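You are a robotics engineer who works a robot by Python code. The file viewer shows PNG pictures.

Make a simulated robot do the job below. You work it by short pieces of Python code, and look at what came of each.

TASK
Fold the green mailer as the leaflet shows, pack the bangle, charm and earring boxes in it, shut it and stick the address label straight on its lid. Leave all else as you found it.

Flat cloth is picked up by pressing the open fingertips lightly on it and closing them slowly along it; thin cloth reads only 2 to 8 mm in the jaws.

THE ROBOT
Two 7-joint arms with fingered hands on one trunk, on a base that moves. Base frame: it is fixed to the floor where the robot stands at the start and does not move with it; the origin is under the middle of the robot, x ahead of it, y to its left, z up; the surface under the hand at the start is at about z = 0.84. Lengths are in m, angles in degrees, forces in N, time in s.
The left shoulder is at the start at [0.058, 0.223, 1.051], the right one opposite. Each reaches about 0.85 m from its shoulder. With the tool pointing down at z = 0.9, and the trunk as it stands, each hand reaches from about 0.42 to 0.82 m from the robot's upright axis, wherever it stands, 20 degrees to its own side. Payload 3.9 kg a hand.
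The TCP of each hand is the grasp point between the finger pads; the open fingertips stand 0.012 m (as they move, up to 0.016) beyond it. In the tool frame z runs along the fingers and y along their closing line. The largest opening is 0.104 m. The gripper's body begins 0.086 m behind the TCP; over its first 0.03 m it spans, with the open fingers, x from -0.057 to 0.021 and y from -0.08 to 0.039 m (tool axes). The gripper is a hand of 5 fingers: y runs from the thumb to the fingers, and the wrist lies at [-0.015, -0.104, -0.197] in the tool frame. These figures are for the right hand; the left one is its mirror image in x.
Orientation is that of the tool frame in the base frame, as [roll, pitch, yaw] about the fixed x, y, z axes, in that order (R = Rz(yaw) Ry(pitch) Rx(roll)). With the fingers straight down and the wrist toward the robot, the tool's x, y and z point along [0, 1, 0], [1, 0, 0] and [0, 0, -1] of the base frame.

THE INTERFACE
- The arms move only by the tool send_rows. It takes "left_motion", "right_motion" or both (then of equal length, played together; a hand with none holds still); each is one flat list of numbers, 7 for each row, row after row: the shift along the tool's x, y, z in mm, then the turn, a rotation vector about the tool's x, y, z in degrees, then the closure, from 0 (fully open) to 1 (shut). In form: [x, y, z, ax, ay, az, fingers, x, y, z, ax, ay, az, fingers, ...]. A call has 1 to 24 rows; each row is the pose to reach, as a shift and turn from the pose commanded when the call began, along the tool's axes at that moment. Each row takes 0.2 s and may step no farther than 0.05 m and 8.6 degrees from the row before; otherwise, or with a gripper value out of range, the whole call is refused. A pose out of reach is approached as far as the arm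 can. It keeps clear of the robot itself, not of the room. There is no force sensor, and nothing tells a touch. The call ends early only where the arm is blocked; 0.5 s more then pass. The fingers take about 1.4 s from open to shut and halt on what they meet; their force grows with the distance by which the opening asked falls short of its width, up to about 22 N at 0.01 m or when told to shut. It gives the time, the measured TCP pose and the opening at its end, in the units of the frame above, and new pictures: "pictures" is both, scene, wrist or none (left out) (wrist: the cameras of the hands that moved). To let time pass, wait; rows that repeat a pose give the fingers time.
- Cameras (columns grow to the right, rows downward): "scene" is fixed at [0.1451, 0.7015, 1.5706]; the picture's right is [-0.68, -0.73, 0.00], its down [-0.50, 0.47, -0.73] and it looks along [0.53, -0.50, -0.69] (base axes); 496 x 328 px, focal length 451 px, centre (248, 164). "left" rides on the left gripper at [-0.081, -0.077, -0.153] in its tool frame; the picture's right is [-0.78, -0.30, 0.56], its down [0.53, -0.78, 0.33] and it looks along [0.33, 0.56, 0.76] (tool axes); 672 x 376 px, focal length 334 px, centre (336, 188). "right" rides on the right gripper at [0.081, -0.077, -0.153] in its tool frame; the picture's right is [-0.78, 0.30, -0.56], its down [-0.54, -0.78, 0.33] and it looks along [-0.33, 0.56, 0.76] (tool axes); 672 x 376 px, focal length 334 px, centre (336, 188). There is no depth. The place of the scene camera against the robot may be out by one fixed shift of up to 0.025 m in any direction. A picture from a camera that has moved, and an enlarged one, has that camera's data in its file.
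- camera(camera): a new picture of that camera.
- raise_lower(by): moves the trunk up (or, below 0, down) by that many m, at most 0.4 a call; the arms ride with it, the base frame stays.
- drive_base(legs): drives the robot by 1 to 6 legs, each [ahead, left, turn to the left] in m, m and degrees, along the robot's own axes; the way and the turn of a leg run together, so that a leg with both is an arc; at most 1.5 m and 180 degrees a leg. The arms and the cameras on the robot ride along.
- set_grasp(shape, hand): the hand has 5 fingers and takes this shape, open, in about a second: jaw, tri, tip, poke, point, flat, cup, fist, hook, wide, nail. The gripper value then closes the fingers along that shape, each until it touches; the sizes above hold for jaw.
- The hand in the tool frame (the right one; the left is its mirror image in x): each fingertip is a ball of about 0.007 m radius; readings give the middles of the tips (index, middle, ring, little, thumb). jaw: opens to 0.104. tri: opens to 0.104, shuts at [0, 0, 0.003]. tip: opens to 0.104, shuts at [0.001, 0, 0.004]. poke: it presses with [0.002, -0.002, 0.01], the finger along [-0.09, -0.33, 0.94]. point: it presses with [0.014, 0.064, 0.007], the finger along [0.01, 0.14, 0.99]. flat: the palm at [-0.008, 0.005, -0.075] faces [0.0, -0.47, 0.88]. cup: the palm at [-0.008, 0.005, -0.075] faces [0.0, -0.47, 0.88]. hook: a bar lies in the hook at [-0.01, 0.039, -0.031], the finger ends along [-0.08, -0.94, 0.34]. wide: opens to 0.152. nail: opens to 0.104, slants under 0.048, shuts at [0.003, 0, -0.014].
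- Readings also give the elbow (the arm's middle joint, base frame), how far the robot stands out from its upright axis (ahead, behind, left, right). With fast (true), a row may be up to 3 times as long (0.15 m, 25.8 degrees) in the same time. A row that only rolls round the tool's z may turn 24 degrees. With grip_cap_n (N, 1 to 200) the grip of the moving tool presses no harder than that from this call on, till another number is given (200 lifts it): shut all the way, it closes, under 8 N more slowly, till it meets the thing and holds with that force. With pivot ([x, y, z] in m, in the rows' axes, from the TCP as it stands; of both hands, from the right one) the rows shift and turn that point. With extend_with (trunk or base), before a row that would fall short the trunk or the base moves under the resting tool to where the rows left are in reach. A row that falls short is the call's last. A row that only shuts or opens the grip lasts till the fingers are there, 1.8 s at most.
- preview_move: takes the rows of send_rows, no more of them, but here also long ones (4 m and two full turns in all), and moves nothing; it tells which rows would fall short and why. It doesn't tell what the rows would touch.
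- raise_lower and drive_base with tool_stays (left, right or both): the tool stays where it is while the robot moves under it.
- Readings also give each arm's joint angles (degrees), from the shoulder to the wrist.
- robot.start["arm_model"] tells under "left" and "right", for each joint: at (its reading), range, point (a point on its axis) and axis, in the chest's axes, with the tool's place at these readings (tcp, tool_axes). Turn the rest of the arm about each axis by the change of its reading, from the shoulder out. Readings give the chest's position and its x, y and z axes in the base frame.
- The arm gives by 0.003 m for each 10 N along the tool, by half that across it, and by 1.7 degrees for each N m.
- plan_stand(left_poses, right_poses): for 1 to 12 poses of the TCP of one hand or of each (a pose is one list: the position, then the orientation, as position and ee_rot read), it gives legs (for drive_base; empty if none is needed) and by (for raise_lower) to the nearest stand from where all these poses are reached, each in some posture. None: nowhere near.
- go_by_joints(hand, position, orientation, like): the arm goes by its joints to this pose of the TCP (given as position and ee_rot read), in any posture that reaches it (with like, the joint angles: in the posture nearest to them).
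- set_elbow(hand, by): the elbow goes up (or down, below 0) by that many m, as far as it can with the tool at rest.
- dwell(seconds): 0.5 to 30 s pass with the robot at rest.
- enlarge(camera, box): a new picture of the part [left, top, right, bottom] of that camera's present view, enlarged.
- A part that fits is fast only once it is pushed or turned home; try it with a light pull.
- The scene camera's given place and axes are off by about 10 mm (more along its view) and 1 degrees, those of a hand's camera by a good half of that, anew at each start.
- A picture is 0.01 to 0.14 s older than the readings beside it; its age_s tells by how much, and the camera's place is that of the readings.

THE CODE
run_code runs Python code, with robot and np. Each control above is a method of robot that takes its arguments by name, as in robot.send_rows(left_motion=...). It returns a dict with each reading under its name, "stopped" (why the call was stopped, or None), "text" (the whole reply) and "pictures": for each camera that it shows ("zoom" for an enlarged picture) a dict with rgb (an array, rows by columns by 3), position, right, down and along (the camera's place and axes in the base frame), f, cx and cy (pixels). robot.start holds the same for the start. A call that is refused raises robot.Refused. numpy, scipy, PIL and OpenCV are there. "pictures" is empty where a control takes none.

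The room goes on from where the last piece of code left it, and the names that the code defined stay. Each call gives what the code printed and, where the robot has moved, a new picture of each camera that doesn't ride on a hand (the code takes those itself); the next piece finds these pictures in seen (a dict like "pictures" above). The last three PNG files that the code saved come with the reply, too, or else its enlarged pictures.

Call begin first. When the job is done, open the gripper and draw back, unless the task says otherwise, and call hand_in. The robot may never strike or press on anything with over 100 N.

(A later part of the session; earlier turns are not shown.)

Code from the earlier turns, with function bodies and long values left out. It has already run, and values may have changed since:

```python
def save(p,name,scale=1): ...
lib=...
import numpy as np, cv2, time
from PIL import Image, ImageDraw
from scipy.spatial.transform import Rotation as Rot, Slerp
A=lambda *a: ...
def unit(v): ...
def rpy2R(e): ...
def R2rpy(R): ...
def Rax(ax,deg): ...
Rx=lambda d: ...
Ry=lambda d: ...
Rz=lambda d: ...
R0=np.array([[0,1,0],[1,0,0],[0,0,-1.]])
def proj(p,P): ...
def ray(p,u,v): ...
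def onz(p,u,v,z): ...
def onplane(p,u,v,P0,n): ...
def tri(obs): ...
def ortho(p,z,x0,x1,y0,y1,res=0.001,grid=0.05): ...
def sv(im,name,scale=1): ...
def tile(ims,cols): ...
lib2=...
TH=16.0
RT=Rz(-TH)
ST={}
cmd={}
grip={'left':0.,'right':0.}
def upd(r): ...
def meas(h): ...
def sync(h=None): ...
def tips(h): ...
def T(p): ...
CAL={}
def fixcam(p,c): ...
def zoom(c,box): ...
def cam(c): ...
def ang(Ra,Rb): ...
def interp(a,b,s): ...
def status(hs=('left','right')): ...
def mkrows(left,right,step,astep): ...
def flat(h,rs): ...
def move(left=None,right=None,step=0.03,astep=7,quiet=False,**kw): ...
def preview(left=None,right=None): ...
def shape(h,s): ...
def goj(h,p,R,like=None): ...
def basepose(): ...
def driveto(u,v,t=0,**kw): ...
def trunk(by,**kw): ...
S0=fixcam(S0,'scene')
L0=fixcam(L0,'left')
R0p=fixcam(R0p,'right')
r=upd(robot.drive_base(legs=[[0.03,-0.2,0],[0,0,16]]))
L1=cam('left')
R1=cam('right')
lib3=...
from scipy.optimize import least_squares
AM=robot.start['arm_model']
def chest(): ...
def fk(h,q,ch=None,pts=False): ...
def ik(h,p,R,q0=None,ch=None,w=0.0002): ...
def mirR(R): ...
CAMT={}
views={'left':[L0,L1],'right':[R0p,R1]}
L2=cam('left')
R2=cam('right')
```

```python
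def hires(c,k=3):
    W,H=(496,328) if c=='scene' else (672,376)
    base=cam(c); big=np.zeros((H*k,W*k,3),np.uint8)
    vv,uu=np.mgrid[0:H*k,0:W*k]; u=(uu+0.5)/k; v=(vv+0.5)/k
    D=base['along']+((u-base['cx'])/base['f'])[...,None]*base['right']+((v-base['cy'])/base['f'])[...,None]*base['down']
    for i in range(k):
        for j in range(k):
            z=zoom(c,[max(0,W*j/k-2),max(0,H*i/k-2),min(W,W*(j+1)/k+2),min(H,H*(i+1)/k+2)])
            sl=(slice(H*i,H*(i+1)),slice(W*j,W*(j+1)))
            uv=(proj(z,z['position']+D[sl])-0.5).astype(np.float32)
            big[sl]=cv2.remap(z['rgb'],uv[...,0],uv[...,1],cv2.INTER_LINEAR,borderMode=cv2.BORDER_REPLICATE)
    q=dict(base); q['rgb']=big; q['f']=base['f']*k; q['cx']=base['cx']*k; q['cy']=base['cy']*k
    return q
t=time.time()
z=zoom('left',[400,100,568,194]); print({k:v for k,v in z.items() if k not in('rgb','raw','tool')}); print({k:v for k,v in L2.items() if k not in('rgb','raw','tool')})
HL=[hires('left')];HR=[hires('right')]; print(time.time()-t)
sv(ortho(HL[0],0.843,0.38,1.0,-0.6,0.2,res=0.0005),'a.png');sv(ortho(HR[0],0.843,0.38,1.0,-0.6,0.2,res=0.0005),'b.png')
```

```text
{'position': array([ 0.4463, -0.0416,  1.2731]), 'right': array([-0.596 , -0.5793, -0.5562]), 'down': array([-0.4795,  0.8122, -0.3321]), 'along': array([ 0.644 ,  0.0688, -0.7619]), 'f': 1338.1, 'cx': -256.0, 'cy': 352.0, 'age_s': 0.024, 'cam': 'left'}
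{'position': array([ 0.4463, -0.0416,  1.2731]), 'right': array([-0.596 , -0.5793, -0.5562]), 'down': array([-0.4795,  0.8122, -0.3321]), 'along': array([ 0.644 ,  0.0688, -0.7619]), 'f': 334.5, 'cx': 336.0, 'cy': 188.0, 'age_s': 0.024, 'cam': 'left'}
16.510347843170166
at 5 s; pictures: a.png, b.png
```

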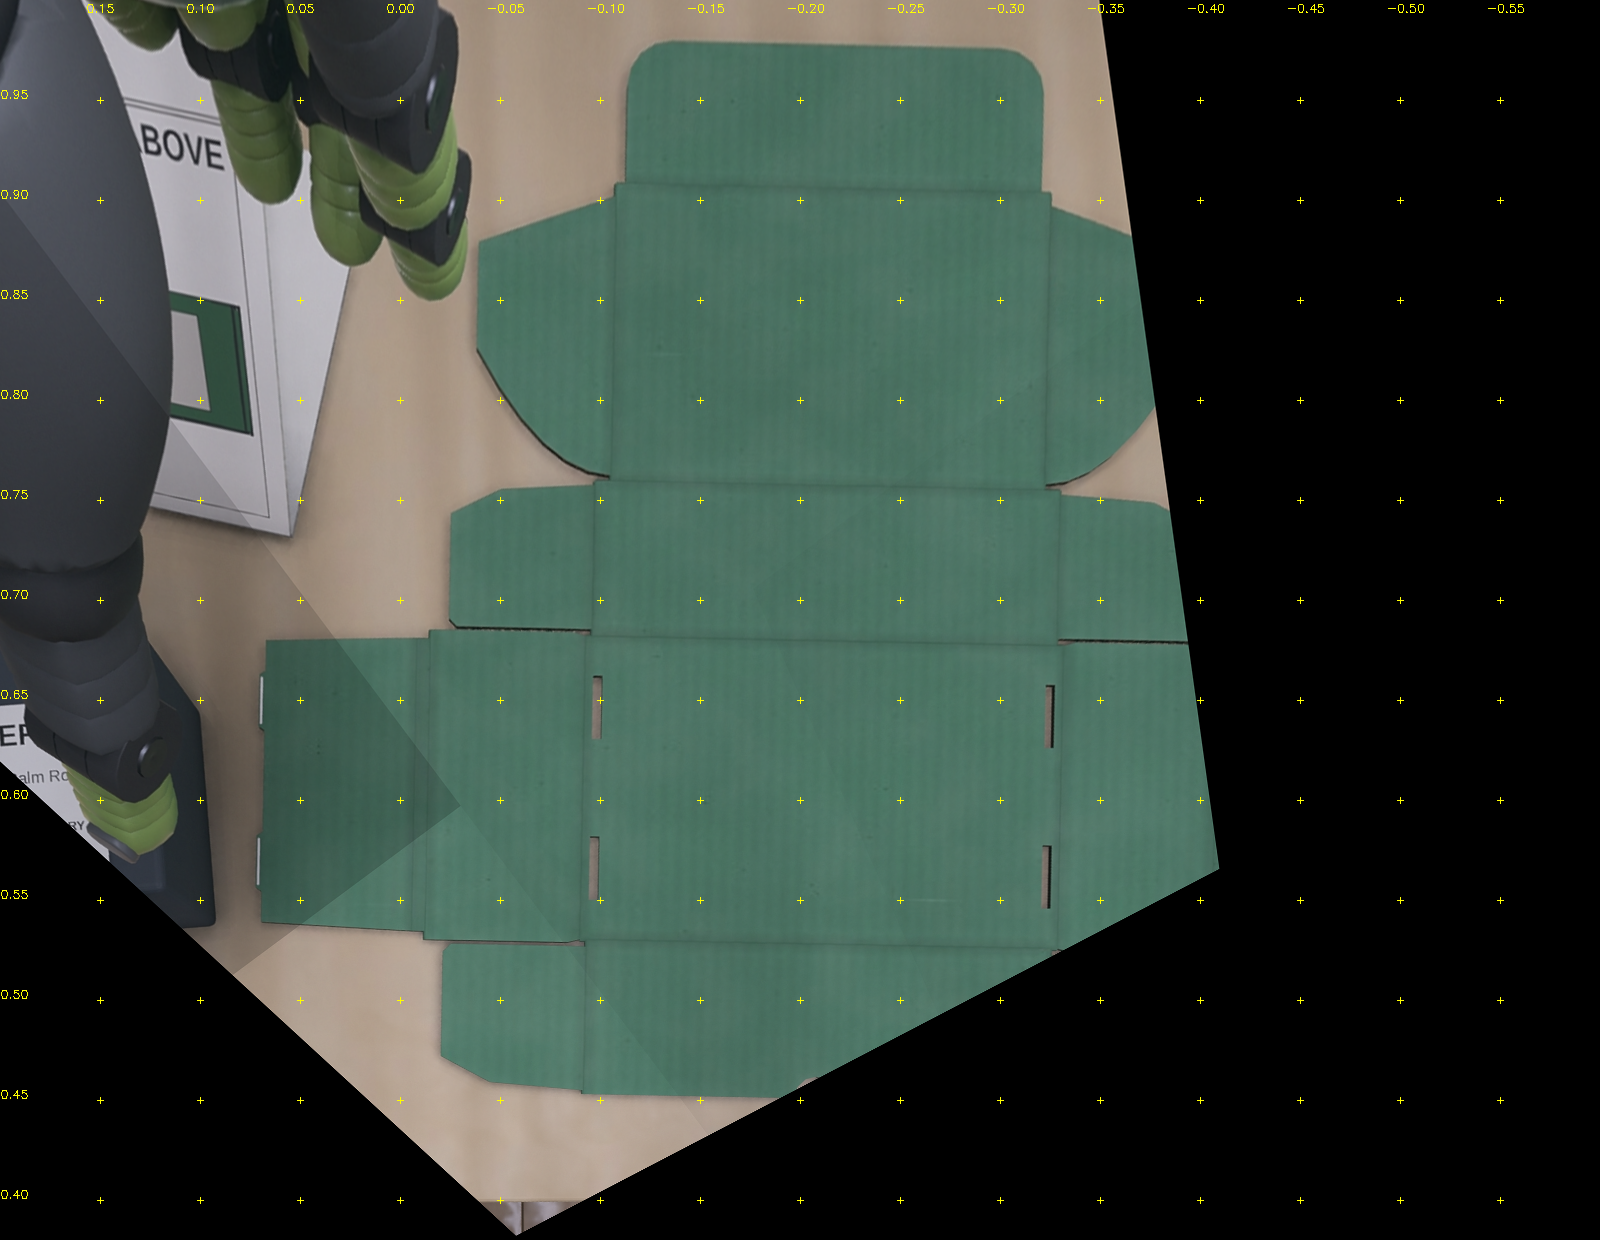

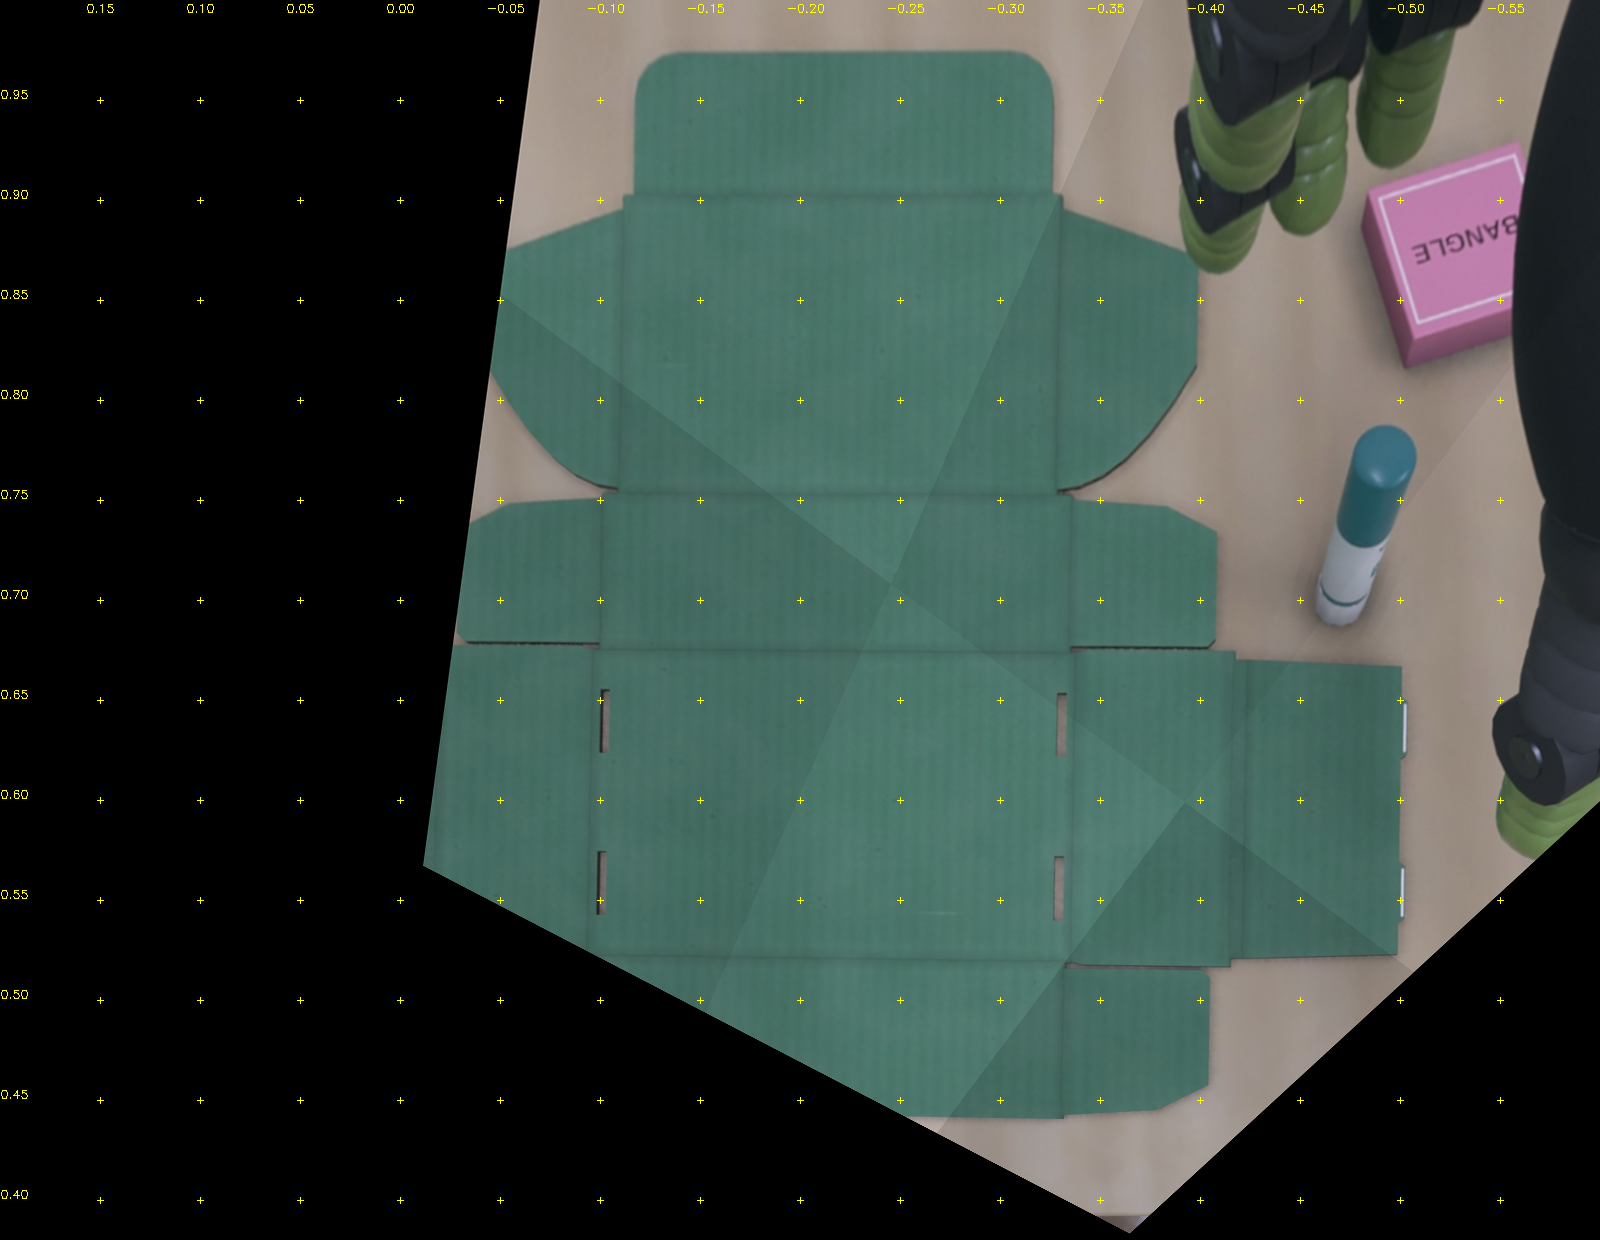

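```python
def lookpose(h,target,R,dist,uv=None):
    # tool position such that target is at pixel uv of the hand camera
    cp,cR=CAMT[h]
    if uv is None: uv=(470,150) if h=='left' else (200,150)
    d=unit(cR@A((uv[0]-336)/334.5,(uv[1]-188)/334.5,1))
    return np.array(target)-R@(cp+d*dist)
tg=A(0.62,-0.21,0.843)
cands=[]
for yaw,pit,rol,dist in [(-50,0,0,0.42),(0,15,0,0.42),(-25,-25,0,0.42),(-25,10,-20,0.36),(-70,0,0,0.36),(15,0,0,0.5),(-25,25,0,0.4),(-10,0,20,0.42)]:
    R=Rz(yaw)@Ry(pit)@Rx(rol)@R0
    out=[]
    for h in('left','right'):
        Rh=R if h=='left' else mirR(R)
        p=lookpose(h,tg,Rh,dist); q,e,ea=ik(h,p,Rh); out.append((p,Rh))
        print(yaw,pit,rol,h,p,np.round(q),round(e,4),round(ea,1))
    cands.append(out)
```

```text
-50 0 0 left [ 0.6117 -0.0518  1.0573] [106.  27. -57.  62.  87. -88. -15.] 0.0 0.0
-50 0 0 right [ 0.6125 -0.3692  1.0577] [ 115.   38.  -78.   81.  -90.   73. -171.] 0.0268 15.2
0 15 0 left [ 0.5532 -0.1147  1.0827] [ 116.   17.  -67.   68.   76. -107.   47.] 0.0 0.0
0 15 0 right [ 0.5531 -0.3066  1.0832] [ 120.   21.  -75.   68.  -97.  103. -133.] 0.0 0.0
-25 -25 0 left [ 0.4743 -0.0368  0.9837] [ 83.  64. -55. 132.  56. -63.  46.] 0.0 0.0
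-25 -25 0 right [ 0.4745 -0.3844  0.984 ] [  93.   69.  -66.  131. -121.   56. -135.] 0.0 0.0
-25 10 -20 left [ 0.6123 -0.0486  0.9782] [ 98.  29. -58.  61.  87. -87.  14.] 0.0 0.0
-25 10 -20 right [ 0.6124 -0.3724  0.9783] [ 102.   32.  -66.   60.  -86.   83. -168.] 0.0 0.0
-70 0 0 left [ 0.6744 -0.0864  1.0048] [112.   3. -56.   8.  91. -89. -61.] 0.0025 0.8
-70 0 0 right [ 0.675  -0.3342  1.0051] [ 125.   33. -107.   84.  -90.   43. -171.] 0.0486 32.6
15 0 0 left [ 0.435  -0.1581  1.1273] [ 130.   19.  -73.   97.   84. -114.   88.] 0.0 0.0
15 0 0 right [ 0.4345 -0.2637  1.1277] [130.  22. -74.  98. -96. 113. -93.] 0.0 0.0
-25 25 0 left [ 0.6394 -0.1146  1.0708] [122.  -7. -74.   7.  81. -97.  -9.] 0.0132 4.1
-25 25 0 right [ 0.6398 -0.3065  1.0712] [ 121.    8.  -82.   36.  -90.   95. -171.] 0.0223 8.1
-10 0 20 left [ 0.4982 -0.172   1.077 ] [ 119.   12.  -73.   90.   65. -111.   52.] 0.0 0.0
-10 0 20 right [ 0.4982 -0.2491  1.0778] [ 124.   16.  -79.   92. -109.  106. -127.] 0.0 0.0
at 5 s; pictures: none, as the robot has not moved
```

```python
q=np.array(ST['right_joint angles'])
move(left=(A(0.45,0.1,1.15),Rz(-25)@R0))
for qq in ([100,45,-60,100,-92,50,-165],[100,45,-60,100,-45,0,-125],[100,45,-60,100,45,0,-30],[100,45,-60,100,88,-50,15]):
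    p,R=fk('right',qq); print(qq,p,R[:,2])
```

```text
left p [0.449  0.1006 1.1508] err mm [-1.   0.6  0.8] ang 0.1 w 0.1039 q [114.9, 56.2, -50.6, 93.2, 92.8, -105.2, 15.3]
[100, 45, -60, 100, -92, 50, -165] [ 0.5484 -0.2743  1.1048] [ 0.2903  0.4706 -0.8332]
[100, 45, -60, 100, -45, 0, -125] [ 0.5101 -0.2656  1.3352] [-0.1276  0.8926  0.4324]
[100, 45, -60, 100, 45, 0, -30] [ 0.576  -0.2869  1.3023] [0.905  0.2883 0.3126]
[100, 45, -60, 100, 88, -50, 15] [ 0.5484 -0.2743  1.1049] [ 0.2904  0.4707 -0.8331]
at 8 s; pictures: scene
```

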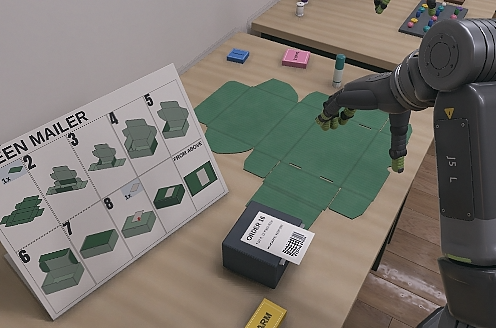

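```python
for qq in ([100,45,-60,100,-92,15,-165],[100,45,-60,100,88,-15,15],[100,45,-60,100,88,-70,15]):
    p,R=fk('right',qq)
    try: goj('right',p,R,like=qq)
    except robot.Refused as e: print('refused',e); break
```

```text
refused it found no way there; nothing moved
at 8 s; pictures: scene
```

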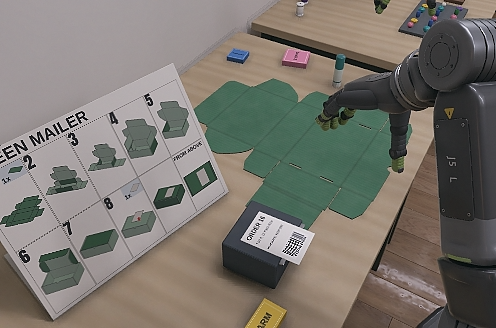

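```python
q=np.array(ST['right_joint angles']); print(q)
q1=np.array([100,45,-60,95,-92,15,-160.])
W=[fk('right',q+(q1-q)*s) for s in np.linspace(0.2,1,5)]
for w in W: print(w[0])
preview(right=W)
```

```text
[ 117.5   42.2  -66.    80.1  -92.2   91.4 -165.2]
[ 0.5772 -0.3801  1.1305]
[ 0.5951 -0.3409  1.1484]
[ 0.6017 -0.308   1.1744]
[ 0.5973 -0.2842  1.206 ]
[ 0.5828 -0.2717  1.2403]
every row is in reach
right fingertips at the last pose, as now bent (base frame): [[0.65, -0.083, 1.294], [0.666, -0.088, 1.29], [0.681, -0.097, 1.287], [0.689, -0.12, 1.288], [0.614, -0.116, 1.187]]
at 8 s; pictures: scene
```

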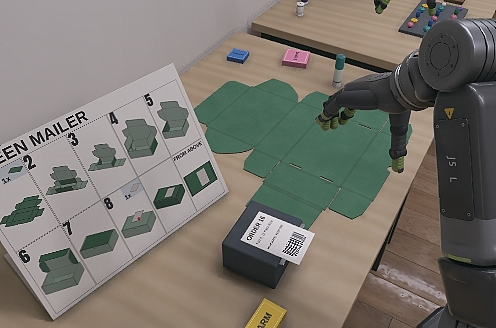

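```python
move(right=W)
q=np.array(ST['right_joint angles'])
qq=q.copy(); qq[4]+=180; qq[5]*=-1; qq[6]+=180
p,R=meas('right')
try: goj('right',p,R,like=qq)
except robot.Refused as e: print('refused',e)
```

```text
right p [ 0.5817 -0.2736  1.2408] err mm [-1.1 -1.9  0.5] ang 0.3 w 0.1037 q [90.7, 40.6, -45.9, 95.3, -97.3, 23.3, -161.9]
right p [ 0.5816 -0.2748  1.2393] err mm [-0.1 -1.1 -1.5] ang 0.1 w 0.1037 q [93.4, 42.6, -50.4, 95.5, 84.2, -20.3, 19.2]
at 16 s; pictures: scene
```

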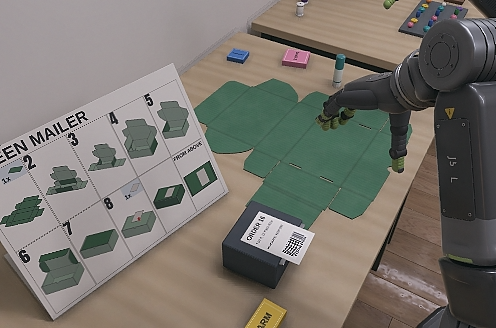

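```python
FL=[(0.646,-0.0985),(0.566,-0.097),(0.642,-0.325),(0.562,-0.323),(0.879,-0.039),(0.904,-0.108),(0.900,-0.326),(0.680,0.067),(0.539,0.069),(0.472,-0.021),(0.743,-0.026)]
FR=[(0.734,-0.408),(0.667,-0.501),(0.523,-0.499),(0.457,-0.404)]
FEAT=FL+FR
def gmask(im):
    f=cv2.GaussianBlur(im.astype(np.float32),(0,0),1.0)
    return f[...,1]-f[...,0]
def patch(p,xy,half,z=0.843,res=0.00025): return ortho(p,z,xy[0]-half,xy[0]+half+1e-9-res/2,xy[1]-half,xy[1]+half+1e-9-res/2,res=res,grid=0)
def patch(p,xy,half,z=0.843,res=0.00025):
    n=int(round(half/res)); k=np.arange(-n,n+1)*res
    X,Y=np.meshgrid(xy[0]-k,xy[1]-k,indexing='ij'); P=np.stack([X,Y,np.full_like(X,z)],-1)
    uv=(proj(p,P)-0.5).astype(np.float32)
    return cv2.remap(p['rgb'],uv[...,0],uv[...,1],cv2.INTER_LINEAR)
TEMPL=[gmask(patch(HL[0] if i<len(FL) else HR[0],f,0.02 if i<4 else 0.012)) for i,f in enumerate(FEAT)]
def zoomat(c,base,P,rad):
    W,H=(496,328) if c=='scene' else (672,376)
    d=(np.array(P)-base['position'])@base['along']
    if d<0.03: return None
    u,v=proj(base,P); r=max(rad/d*base['f'],H/12)
    if not(0<u<W and 0<v<H): return None
    rw=r*W/H
    u=np.clip(u,rw,W-rw); v=np.clip(v,r,H-r)
    return zoom(c,[max(0,u-rw),max(0,v-r),min(W,u+rw),min(H,v+r)])
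OBS=[]
def observe(c,sr=0.014):
    base=cam(c); n=0
    for i,f in enumerate(FEAT):
        z=zoomat(c,base,A(f[0],f[1],0.843),0.04)
        if z is None: continue
        hf=(0.02 if i<4 else 0.012)+sr
        g=gmask(patch(z,f,hf)); m=cv2.matchTemplate(g,TEMPL[i],cv2.TM_CCOEFF_NORMED)
        _,s,_,loc=cv2.minMaxLoc(m); c0=(m.shape[0]-1)/2
        if s<0.85 or min(loc)==0 or max(loc)==m.shape[0]-1: continue
        P=A(f[0]-(loc[1]-c0)*0.00025,f[1]-(loc[0]-c0)*0.00025,0.843)
        u,v=proj(z,P); OBS.append(dict(c=c,i=i,raw=z['raw'],n=A((u-z['cx'])/z['f'],(v-z['cy'])/z['f']),s=s,P=P,view=ST['clock'])); n+=1
    print(c,n,[(o['i'],round(o['s'],2)) for o in OBS[len(OBS)-n:]])
    return base
observe('scene',0.03)
parkL=(A(0.45,0.1,1.15),Rz(-25)@R0); parkR=(A(0.45,-0.52,1.15),Rz(25)@R0)
move(right=[(A(0.55,-0.4,1.18),Rz(25)@Ry(-20)@R0),parkR])
ims=[]
for k in (0,1,2,3,5,7):
    move(left=cands[k][0]); ims.append(observe('left'))
move(left=parkL)
sv(tile(ims,2),'a.png')
```

```text
scene 9 [(0, 0.98), (1, 0.98), (3, 0.98), (5, 0.99), (6, 1.0), (8, 0.87), (9, 0.99), (10, 0.99), (11, 1.0)]
right p [ 0.4486 -0.5205  1.1484] err mm [-1.4 -0.5 -1.6] ang 0.2 w 0.1037 q [120.4, 60.5, -60.9, 92.1, 96.8, -99.8, 11.6]
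left p [ 0.608  -0.0515  1.0566] err mm [-3.7  0.3 -0.7] ang 0.4 w 0.1039 q [106.1, 28.2, -58.4, 63.3, 88.3, -87.6, -13.5]
left 8 [(0, 0.99), (1, 1.0), (2, 0.99), (3, 0.99), (5, 0.89), (6, 0.99), (10, 1.0), (11, 1.0)]
left p [ 0.5523 -0.115   1.0825] err mm [-0.9 -0.3 -0.2] ang 0.5 w 0.1039 q [118.6, 18.1, -71.2, 67.8, 80.0, -105.4, 48.2]
left 7 [(0, 0.96), (1, 0.97), (2, 0.99), (3, 0.99), (5, 0.99), (7, 0.91), (9, 1.0)]
left p [ 0.4712 -0.0375  0.9846] err mm [-3.1 -0.7  0.9] ang 0.3 w 0.1039 q [90.1, 65.2, -63.6, 132.2, 55.7, -60.0, 48.4]
left 8 [(0, 0.99), (1, 0.99), (2, 0.99), (3, 0.99), (6, 1.0), (9, 0.96), (10, 1.0), (11, 1.0)]
left p [ 0.6104 -0.0486  0.9788] err mm [-1.9 -0.1  0.6] ang 0.2 w 0.1039 q [101.3, 31.4, -66.8, 62.2, 93.6, -82.4, 14.2]
left 6 [(0, 0.99), (1, 0.99), (2, 0.99), (3, 0.99), (5, 0.99), (10, 0.97)]
left p [ 0.4326 -0.1595  1.1269] err mm [-2.4 -1.4 -0.4] ang 0.1 w 0.1039 q [139.3, 20.8, -85.9, 97.3, 92.1, -103.8, 88.8]
left 9 [(0, 0.99), (1, 0.99), (2, 0.99), (3, 0.99), (5, 1.0), (8, 0.99), (9, 1.0), (10, 1.0), (11, 0.99)]
left p [ 0.496  -0.1737  1.0778] err mm [-2.2 -1.7  0.8] ang 0.7 w 0.1039 q [135.6, 14.1, -95.2, 90.8, 83.4, -93.4, 56.8]
left 8 [(0, 0.99), (1, 0.99), (2, 0.99), (3, 0.99), (5, 1.0), (7, 1.0), (9, 1.0), (10, 1.0)]
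left p [0.4489 0.1009 1.1505] err mm [-1.1  0.9  0.5] ang 0.1 w 0.1039 q [137.3, 61.2, -82.5, 92.9, 104.3, -92.1, 12.8]
at 34 s; pictures: scene, a.png
```

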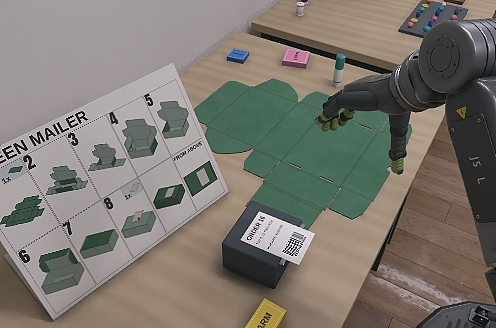

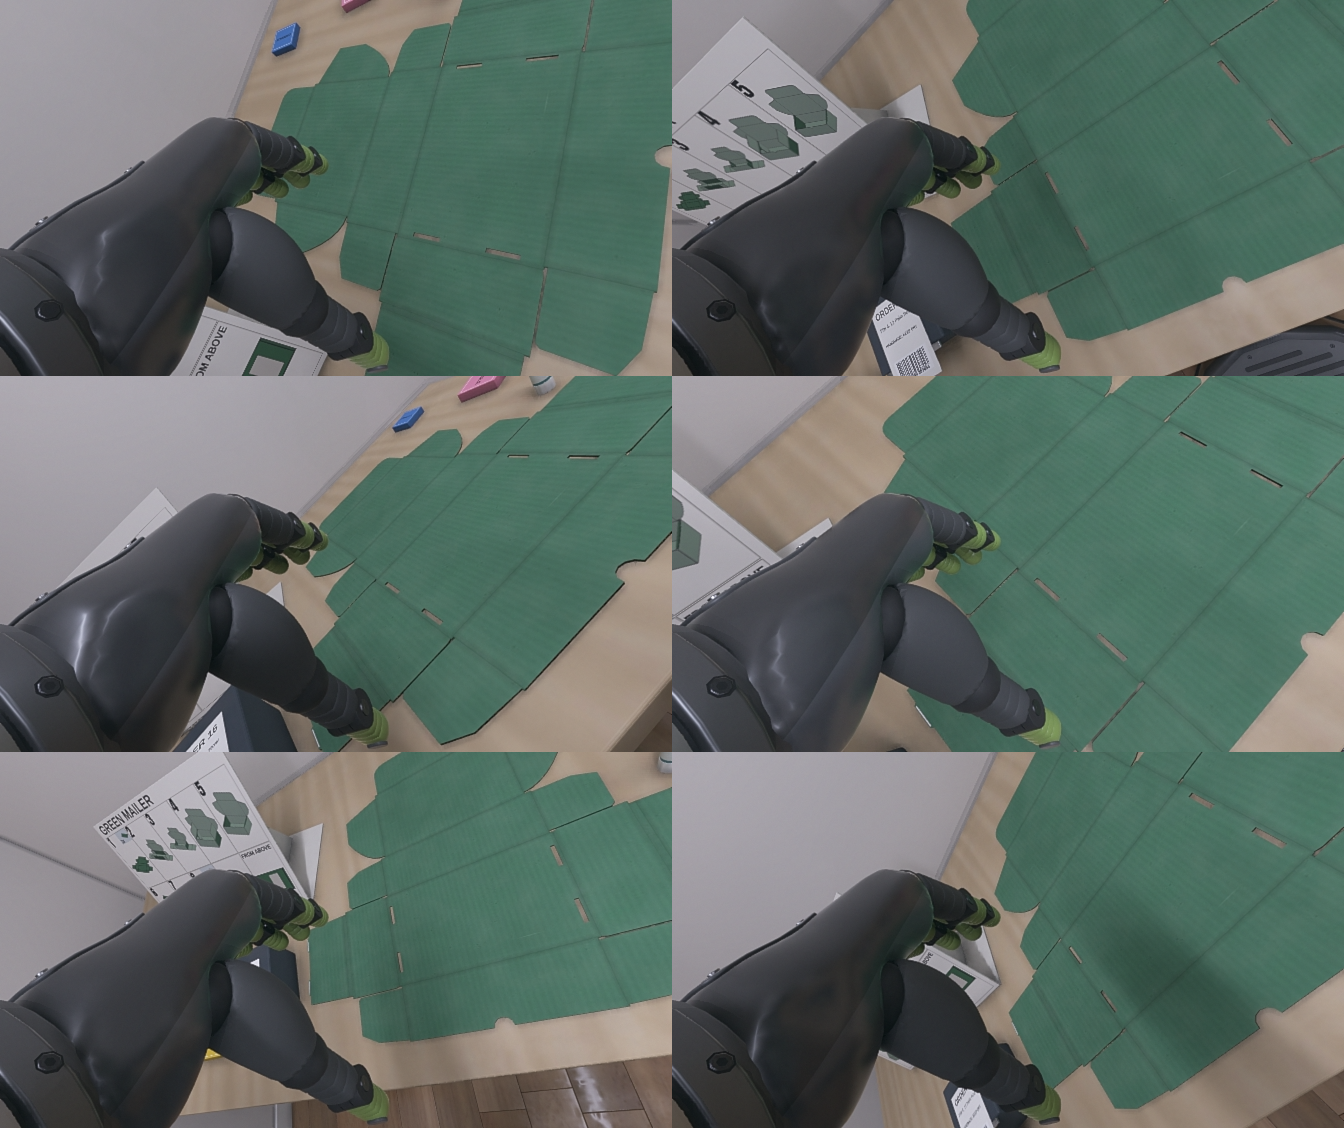

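```python
ims=[]
for k in (0,1,2,3,5,7):
    move(right=cands[k][1]); ims.append(observe('right'))
move(right=parkR)
sv(tile(ims,2),'a.png')
observe('scene',0.03)
cams=['left','right','scene']
def unpack(x): return {c:(x[6*i:6*i+3],x[6*i+3:6*i+6]) for i,c in enumerate(cams)},x[18],x[19:].reshape(-1,2)
def resid(x,prior=True):
    cal,z,F=unpack(x); out=[]
    for o in OBS:
        r=o['raw']; Rc=np.stack([r['right'],r['down'],r['along']],1); dp,dr=cal[o['c']]
        pos=r['position']+Rc@dp; Rc=Rc@Rot.from_rotvec(dr).as_matrix()
        d=Rc.T@(A(*F[o['i']],z)-pos); out+=list((d[:2]-o['n']*d[2])*1000)
    if prior:
        for c in cams:
            out+=list(cal[c][0]/(0.005 if c!='scene' else 0.02)*0.7)+list(cal[c][1]/(0.01 if c!='scene' else 0.02)*0.7)
    return np.array(out)
x0=np.concatenate([np.zeros(18),[0.843],np.array(FEAT).ravel()])
s=least_squares(resid,x0,loss='soft_l1'); cal,zb,F=unpack(s.x)
print(cal,zb); print(F); r=resid(s.x,False); print('rms',np.sqrt(np.mean(r**2)),np.abs(r).max())
cov=np.linalg.inv(s.jac.T@s.jac)*np.mean(r**2); print(np.sqrt(np.diag(cov))[:19])
```

```text
right p [ 0.6125 -0.3695  1.0562] err mm [-0.1 -0.3 -1.5] ang 0.2 w 0.1037 q [110.6, 31.0, -68.4, 60.9, 96.8, -82.9, -17.6]
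right 8 [(0, 0.99), (1, 0.99), (2, 0.99), (3, 0.99), (5, 1.0), (6, 0.99), (10, 1.0), (11, 1.0)]
right p [ 0.5533 -0.305   1.0829] err mm [ 0.1  1.6 -0.3] ang 0.3 w 0.1037 q [120.8, 21.5, -78.6, 69.2, 85.4, -99.9, 47.2]
right 7 [(0, 0.99), (1, 0.99), (2, 0.98), (3, 0.99), (6, 0.99), (12, 0.88), (14, 1.0)]
right p [ 0.4749 -0.3832  0.9812] err mm [ 0.4  1.2 -2.8] ang 0.3 w 0.1037 q [98.7, 69.9, -75.0, 131.0, 57.7, -52.7, 47.4]
right 8 [(0, 0.99), (1, 0.99), (2, 0.99), (3, 0.99), (5, 1.0), (6, 0.95), (10, 1.0), (11, 1.0)]
right p [ 0.6109 -0.3724  0.9764] err mm [-1.5 -0.  -1.9] ang 0.4 w 0.1037 q [105.3, 33.6, -75.8, 60.6, 101.2, -78.7, 10.7]
right 7 [(0, 0.99), (1, 0.99), (2, 0.98), (3, 0.98), (6, 0.99), (11, 0.92), (12, 0.98)]
right p [ 0.4349 -0.2624  1.1257] err mm [ 0.4  1.2 -2. ] ang 0.3 w 0.1037 q [140.2, 24.0, -86.8, 99.2, 92.4, -102.7, 86.9]
right 10 [(0, 0.99), (1, 0.99), (2, 0.99), (3, 0.99), (6, 1.0), (10, 1.0), (11, 1.0), (12, 0.97), (13, 0.99), (14, 1.0)]
right p [ 0.4983 -0.2493  1.0771] err mm [ 0.1 -0.2 -0.7] ang 0.0 w 0.1037 q [133.6, 17.5, -93.2, 93.1, 81.3, -94.2, 55.7]
right 8 [(0, 0.99), (1, 0.99), (2, 0.99), (3, 0.99), (6, 1.0), (11, 1.0), (12, 1.0), (14, 0.97)]
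right p [ 0.4504 -0.5206  1.1475] err mm [ 0.4 -0.6 -2.5] ang 0.1 w 0.1037 q [134.1, 62.3, -79.8, 91.3, 103.2, -92.9, 9.9]
scene 9 [(0, 0.98), (1, 0.98), (3, 0.98), (5, 0.99), (6, 1.0), (8, 0.87), (9, 0.99), (10, 0.99), (11, 1.0)]
{'left': (array([-0.0017,  0.0021, -0.004 ]), array([0.0032, 0.0062, 0.0066])), 'right': (array([-0.0041,  0.001 ,  0.0044]), array([-0.0002,  0.004 ,  0.0198])), 'scene': (array([ 0.0004, -0.0205,  0.0224]), array([-0.0036,  0.0025, -0.0064]))} 0.8444071293741324
[[ 0.6421 -0.1004]
 [ 0.5621 -0.0979]
 [ 0.6356 -0.3274]
 [ 0.5554 -0.3246]
 [ 0.8776  0.0998]
 [ 0.8996 -0.1127]
 [ 0.8935 -0.3311]
 [ 0.6774  0.0645]
 [ 0.5349  0.057 ]
 [ 0.4686 -0.0207]
 [ 0.7396 -0.0289]
 [ 0.7286 -0.4044]
 [ 0.6608 -0.4943]
 [ 0.52   -0.49  ]
 [ 0.4569 -0.3968]]
rms 1.021579147999314 9.261967022895591
Traceback (most recent call last):
  File "code13", line 23, in <module>
    cov=np.linalg.inv(s.jac.T@s.jac)*np.mean(r**2); print(np.sqrt(np.diag(cov))[:19])
        ~~~~~~~~~~~~~^^^^^^^^^^^^^^^
numpy.linalg.LinAlgError: Singular matrix
at 49 s; pictures: scene, a.png
```

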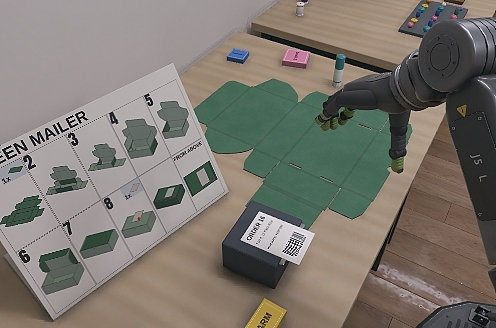

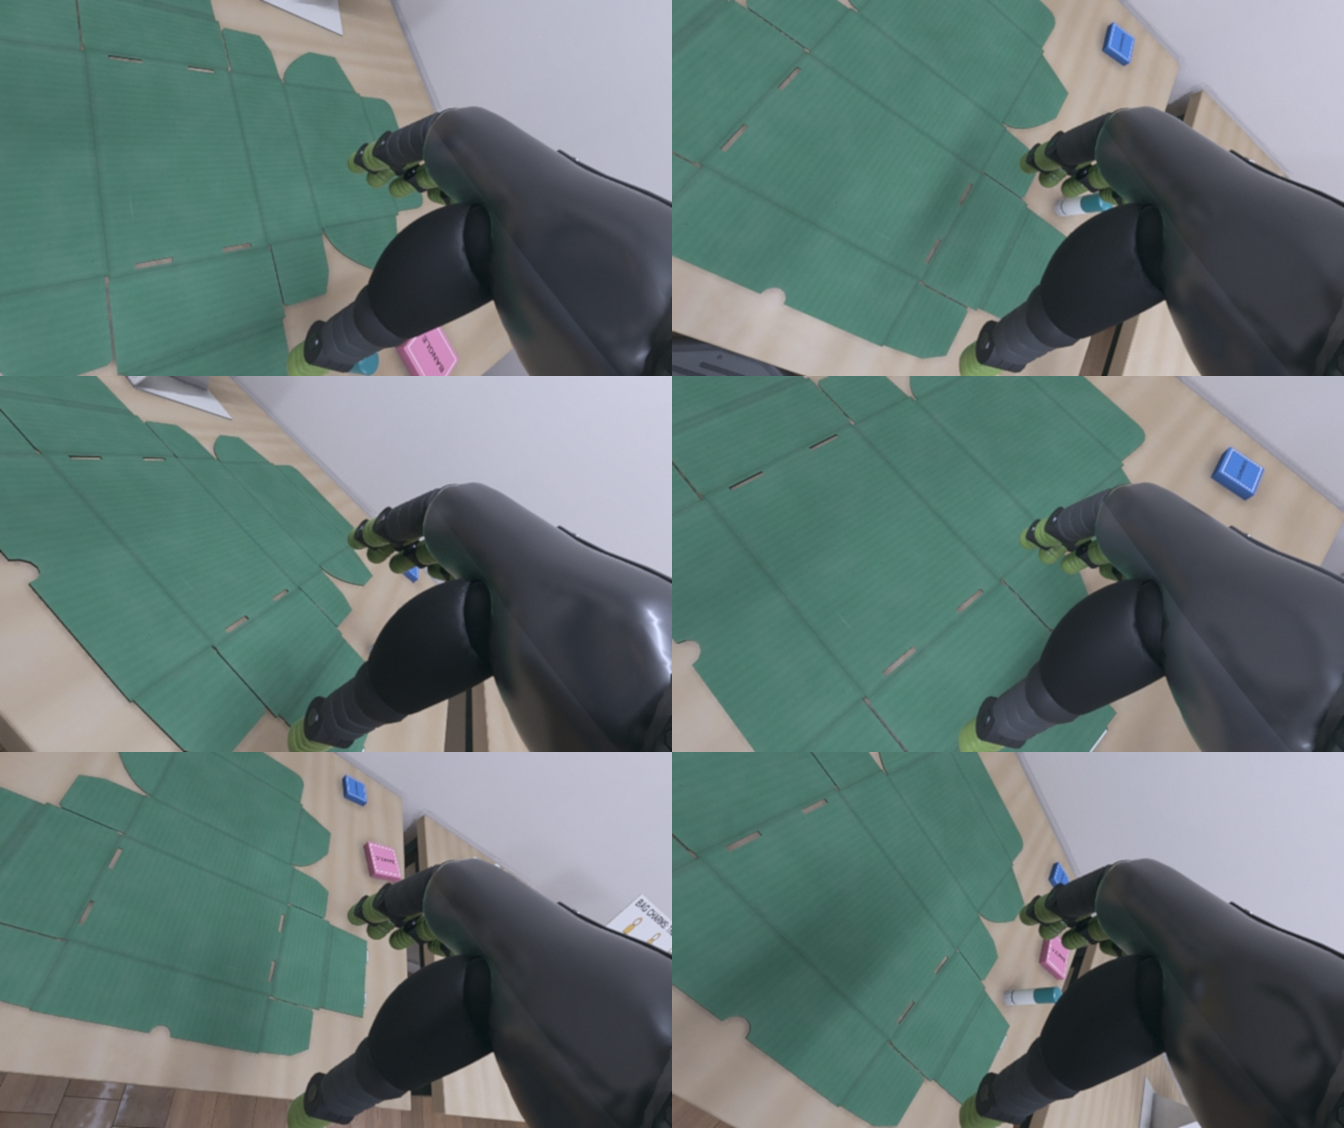

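```python
OBS_all=list(OBS); OBS=[o for o in OBS_all if o['s']>0.955]
s=least_squares(lambda x:np.concatenate([resid(x),(x[19:]-x0[19:])*1.0]),x0,loss='soft_l1'); cal,zb,F=unpack(s.x)
print(cal,zb); r=resid(s.x,False); print('rms',np.sqrt(np.mean(r**2)),np.abs(r).max())
cov=np.linalg.inv(s.jac.T@s.jac)*0.7**2; print(np.sqrt(np.diag(cov))[:19])
CAL.update(cal)
def recal(p):
    q=dict(p); r=p['raw']; dp,dr=CAL[p['cam']]; Rc=np.stack([r['right'],r['down'],r['along']],1)
    q['position']=r['position']+Rc@dp; q['right'],q['down'],q['along']=(Rc@Rot.from_rotvec(dr).as_matrix()).T; return q
HL=[recal(p) for p in HL];HR=[recal(p) for p in HR]
C0=F[:4].mean(0); d=(F[0]+F[1])/2-(F[2]+F[3])/2; yaw0=np.degrees(np.arctan2(-d[0],d[1])); print(C0,yaw0,np.linalg.norm(d))
def inframe(p,C,yaw):
    q=dict(p); R=Rz(-yaw); q['position']=R@(p['position']-A(C[0],C[1],0))
    for k in('right','down','along'): q[k]=R@p[k]
    return q
sv(ortho(inframe(HL[0],C0,yaw0),zb,-0.18,0.4,-0.1,0.3,res=0.0004),'a.png');sv(ortho(inframe(HR[0],C0,yaw0),zb,-0.18,0.4,-0.3,0.1,res=0.0004),'b.png')
```

```text
{'left': (array([-0.0015,  0.0019, -0.0037]), array([0.0029, 0.0058, 0.0072])), 'right': (array([-0.0042,  0.001 ,  0.0051]), array([-0.0001,  0.0034,  0.0201])), 'scene': (array([ 0.0001, -0.0213,  0.0244]), array([-0.004 ,  0.0029, -0.0062]))} 0.8443412230853226
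rms 0.4872578798863849 1.5746986131522644
[0.0011 0.0009 0.0019 0.0021 0.0017 0.0025 0.0011 0.0008 0.0019 0.002  0.0018 0.0025 0.0036 0.0026 0.0058 0.0022 0.0031 0.0024 0.0003]
[ 0.5989 -0.2125] -1.6766925493600908 0.22664872007503242
at 49 s; pictures: a.png, b.png
```

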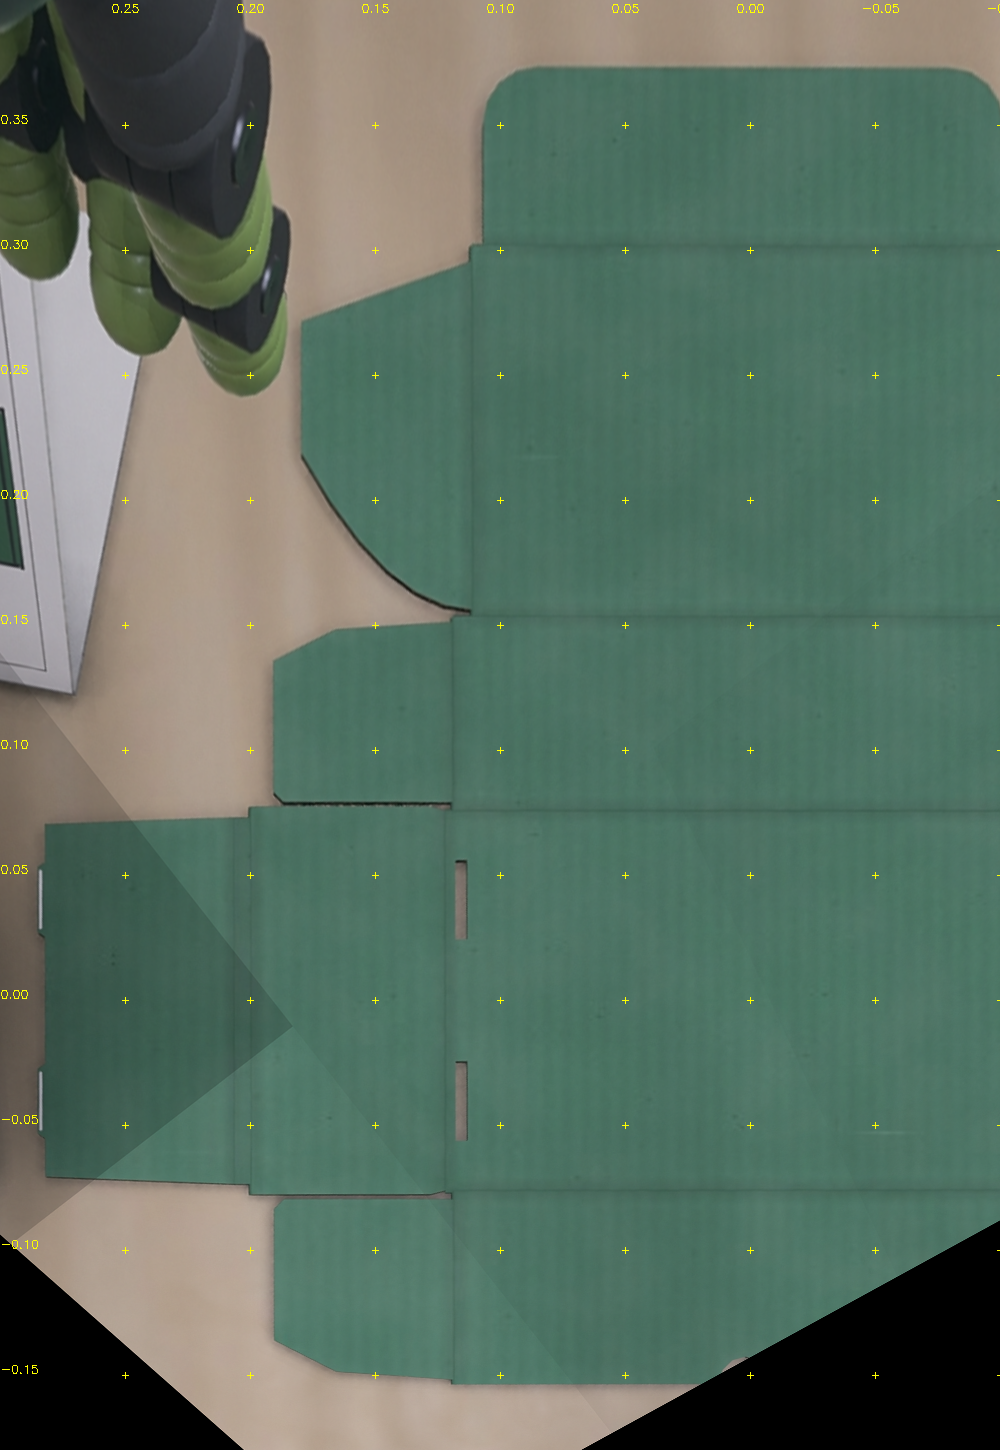

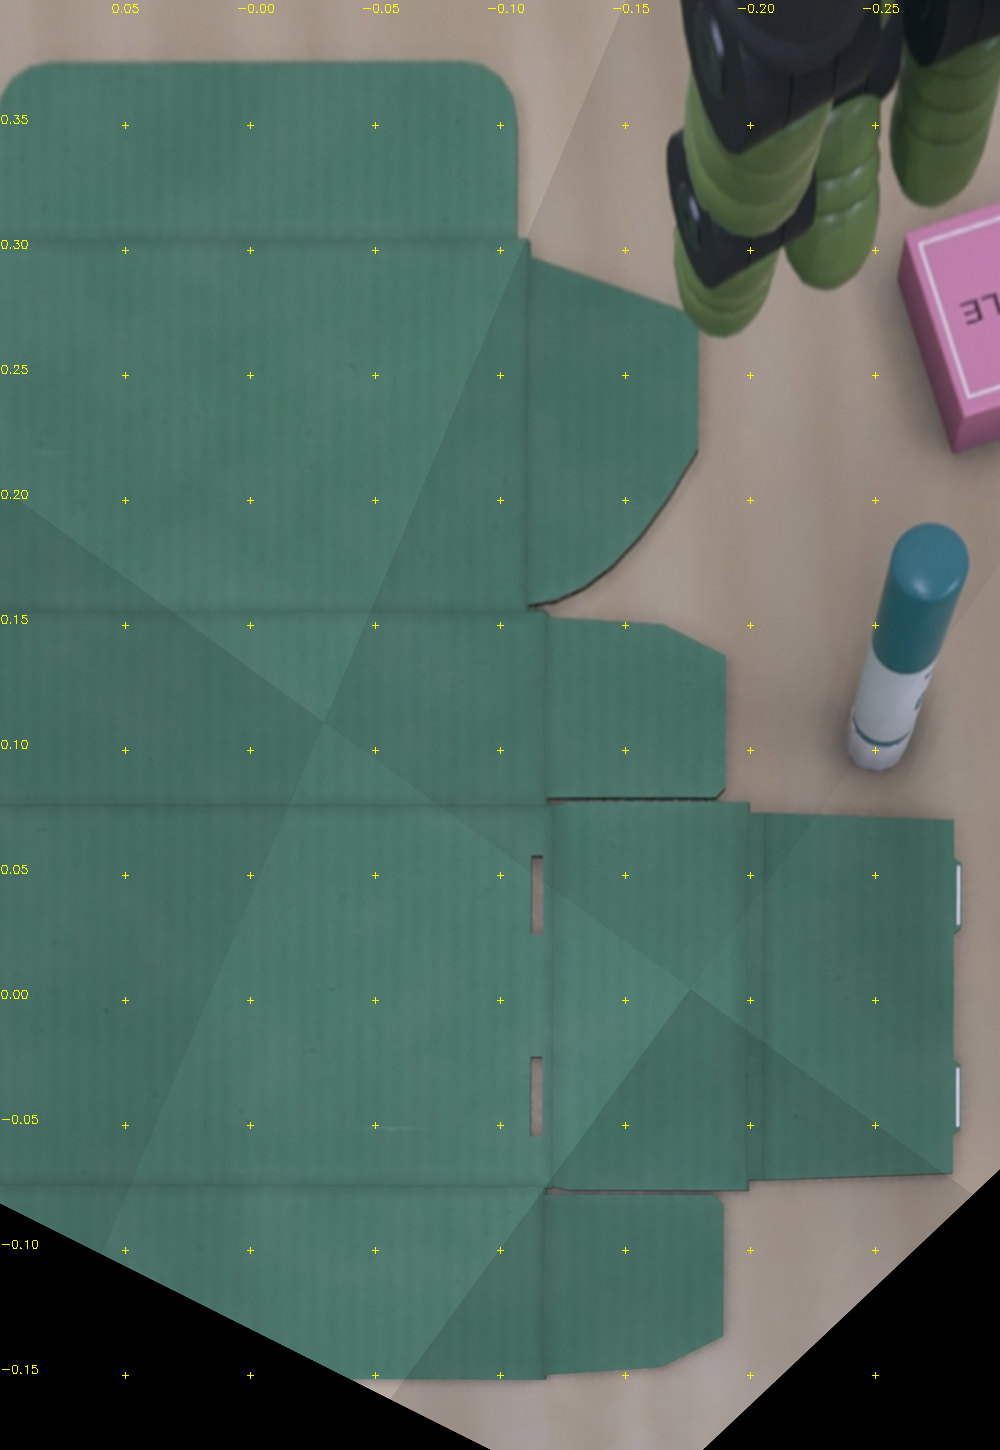

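```python
def frame(z,y):
    z=unit(z); y=np.array(y,float); y=unit(y-z*(y@z)); return np.stack([np.cross(y,z),y,z],1)
def aim(h,campos,target,uv=None,n=24,verbose=False):
    # best tool pose putting the camera at campos with target at pixel uv
    cp,cR=CAMT[h]
    if uv is None: uv=(480,170) if h=='left' else (192,170)
    d=unit(cR@A((uv[0]-336)/334.5,(uv[1]-188)/334.5,1)); w=unit(np.array(target)-np.array(campos))
    Ra=Rot.align_vectors([w],[d])[0].as_matrix(); best=None; qn=np.array(ST[h+'_joint angles'])
    for a in np.arange(0,360,360/n):
        R=Rax(w,a)@Ra; p=np.array(campos)-R@cp; q,e,ea=ik(h,p,R)
        c=e*3000+ea*10+np.abs(q-qn).sum()*0.1+max(0,abs(q[5])-100)
        if verbose: print(a,p,np.round(q),round(e,3),round(ea,1))
        if best is None or c<best[0]: best=(c,p,R,q,e,ea)
    print('aim',best[1],np.round(best[3]),round(best[4],4),round(best[5],1),'z',best[2][:,2],'y',best[2][:,1]); return best[1],best[2]
pr=A(0.52,-0.33,1.0)
wl=aim('left',A(0.50,0.05,1.08),pr+A(0,0,0.06))
```

```text
aim [ 0.5082 -0.1141  0.9856] [ 77.  53. -69.  92. 155. -40.  12.] 0.0 0.0 z [-0.3825 -0.9225 -0.0512] y [ 0.9227 -0.3786 -0.0725]
at 49 s; pictures: none, as the robot has not moved
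```

```python
move(right=(pr,R0))
move(left=(wl[0]+A(0,0.05,0.1),wl[1])); move(left=wl)
HS={}
def shot(name):
    b=cam('left'); z=zoomat('left',b,pr+A(-0.02,0,0.06),0.115); p,R=meas('right')
    q=dict(z); q['position']=R.T@(z['position']-p)
    for k in('right','down','along'): q[k]=R.T@z[k]
    ys=np.arange(0.11,-0.13,-0.0004); zs=np.arange(-0.17,0.03,0.0004); Z,Y=np.meshgrid(zs,ys,indexing='ij')
    uv=(proj(q,np.stack([np.zeros_like(Y),Y,Z],-1))-0.5).astype(np.float32)
    im=cv2.remap(z['rgb'],uv[...,0],uv[...,1],cv2.INTER_CUBIC)
    for y in np.arange(-0.12,0.11,0.02):
        for zz in np.arange(-0.16,0.03,0.02): cv2.drawMarker(im,(int(round((0.11-y)/0.0004)),int(round((zz+0.17)/0.0004))),(255,255,0) if abs(y)+abs(zz)>1e-6 else (255,0,0),0,7,1)
    cv2.putText(im,name,(5,20),0,0.7,(255,0,0),2); HS[name]=(q,np.array(ST['right_fingertips'])); print(name,ST['right_width'],ST['right_fingertips']); return im
def setgrip(h,g,**kw): return move(**{h:(None,None,g)},quiet=True,**kw)
ims=[]
for g in (0,0.5,1): setgrip('right',g); ims.append(shot('jaw%.1f'%g))
shape('right','nail')
for g in (0,0.55,0.8): setgrip('right',g); ims.append(shot('nail%.2f'%g))
sv(tile(ims,3),'a.png'); ims=[]
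setgrip('right',1); ims.append(shot('nail1'))
for s_ in ('poke','point','flat','hook','wide'): shape('right',s_); ims.append(shot(s_))
sv(tile(ims,3),'b.png')
```

```text
right p [ 0.5217 -0.3303  1.0005] err mm [ 1.7 -0.3  0.5] ang 0.4 w 0.1037 q [121.5, 38.6, -92.5, 104.0, 76.1, -81.4, 66.5]
left p [ 0.505  -0.0649  1.0861] err mm [-3.3 -0.8  0.5] ang 0.3 w 0.1039 q [88.8, 58.5, -68.4, 90.8, 155.5, -47.6, 23.5]
left p [ 0.5051 -0.1136  0.9845] err mm [-3.1  0.5 -1.1] ang 0.2 w 0.1039 q [66.2, 50.0, -53.8, 92.8, 141.3, -43.4, 21.7]
jaw0.0 0.1037 [[0.0064, 0.0579, 0.003], [-0.0104, 0.0595, 0.0035], [-0.0287, 0.0596, -0.0002], [-0.0431, 0.0565, -0.0187], [-0.0001, -0.0593, 0.0014]]
jaw0.5 0.0504 [[0.006, 0.0331, 0.0041], [-0.0106, 0.0324, 0.004], [-0.0267, 0.0343, 0.0001], [-0.0421, 0.0349, -0.0123], [-0.0005, -0.0329, 0.0035]]
jaw1.0 0.0 [[0.0062, 0.0044, 0.0032], [-0.0118, 0.0029, 0.0046], [-0.0271, 0.004, 0.0], [-0.042, 0.006, -0.0125], [0.0004, -0.0049, 0.0021]]
nail0.00 0.1011 [[-0.0002, 0.0579, 0.0024], [-0.0082, -0.0039, -0.0468], [-0.0252, -0.0081, -0.0553], [-0.0362, -0.0095, -0.0609], [0.0002, -0.0605, 0.0012]]
nail0.55 0.0471 [[0.0005, 0.031, -0.0139], [-0.0082, -0.0039, -0.0468], [-0.0241, -0.0066, -0.0548], [-0.0361, -0.008, -0.0622], [0.0009, -0.0305, -0.0148]]
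nail0.80 0.0213 [[0.0018, 0.0178, -0.0138], [-0.0082, -0.0039, -0.0468], [-0.0247, -0.0071, -0.0555], [-0.0368, -0.0078, -0.0617], [0.0017, -0.0188, -0.0153]]
nail1 0.0002 [[0.0043, 0.0033, -0.0136], [-0.0092, -0.0039, -0.0486], [-0.0247, -0.007, -0.0568], [-0.0362, -0.0073, -0.0634], [0.002, -0.0069, -0.0153]]
poke 0.0002 [[0.0027, 0.0057, 0.005], [-0.0084, -0.0034, -0.045], [-0.0242, -0.0072, -0.0517], [-0.0388, -0.0081, -0.0569], [0.012, -0.0005, -0.0394]]
point 0.0002 [[0.0139, 0.0643, -0.0009], [-0.0108, -0.0088, -0.0518], [-0.0245, -0.0094, -0.0587], [-0.039, -0.0115, -0.0602], [0.0183, 0.0338, -0.0275]]
flat 0.096 [[0.0122, 0.0932, -0.0203], [-0.0107, 0.1026, -0.0155], [-0.0323, 0.0906, -0.0176], [-0.0549, 0.0648, -0.0265], [0.0391, 0.0572, -0.046]]
hook 0.04 [[0.0085, 0.0368, -0.0135], [-0.0114, 0.0424, -0.0081], [-0.0292, 0.0339, -0.0143], [-0.0488, 0.0251, -0.0294], [0.0499, 0.0501, -0.0425]]
wide 0.1274 [[0.0053, 0.0795, -0.0127], [-0.0108, 0.0776, -0.0103], [-0.0269, 0.0778, -0.0127], [-0.0456, 0.0736, -0.0345], [0.0063, -0.0781, -0.01]]
at 76 s; pictures: scene, a.png, b.png
```

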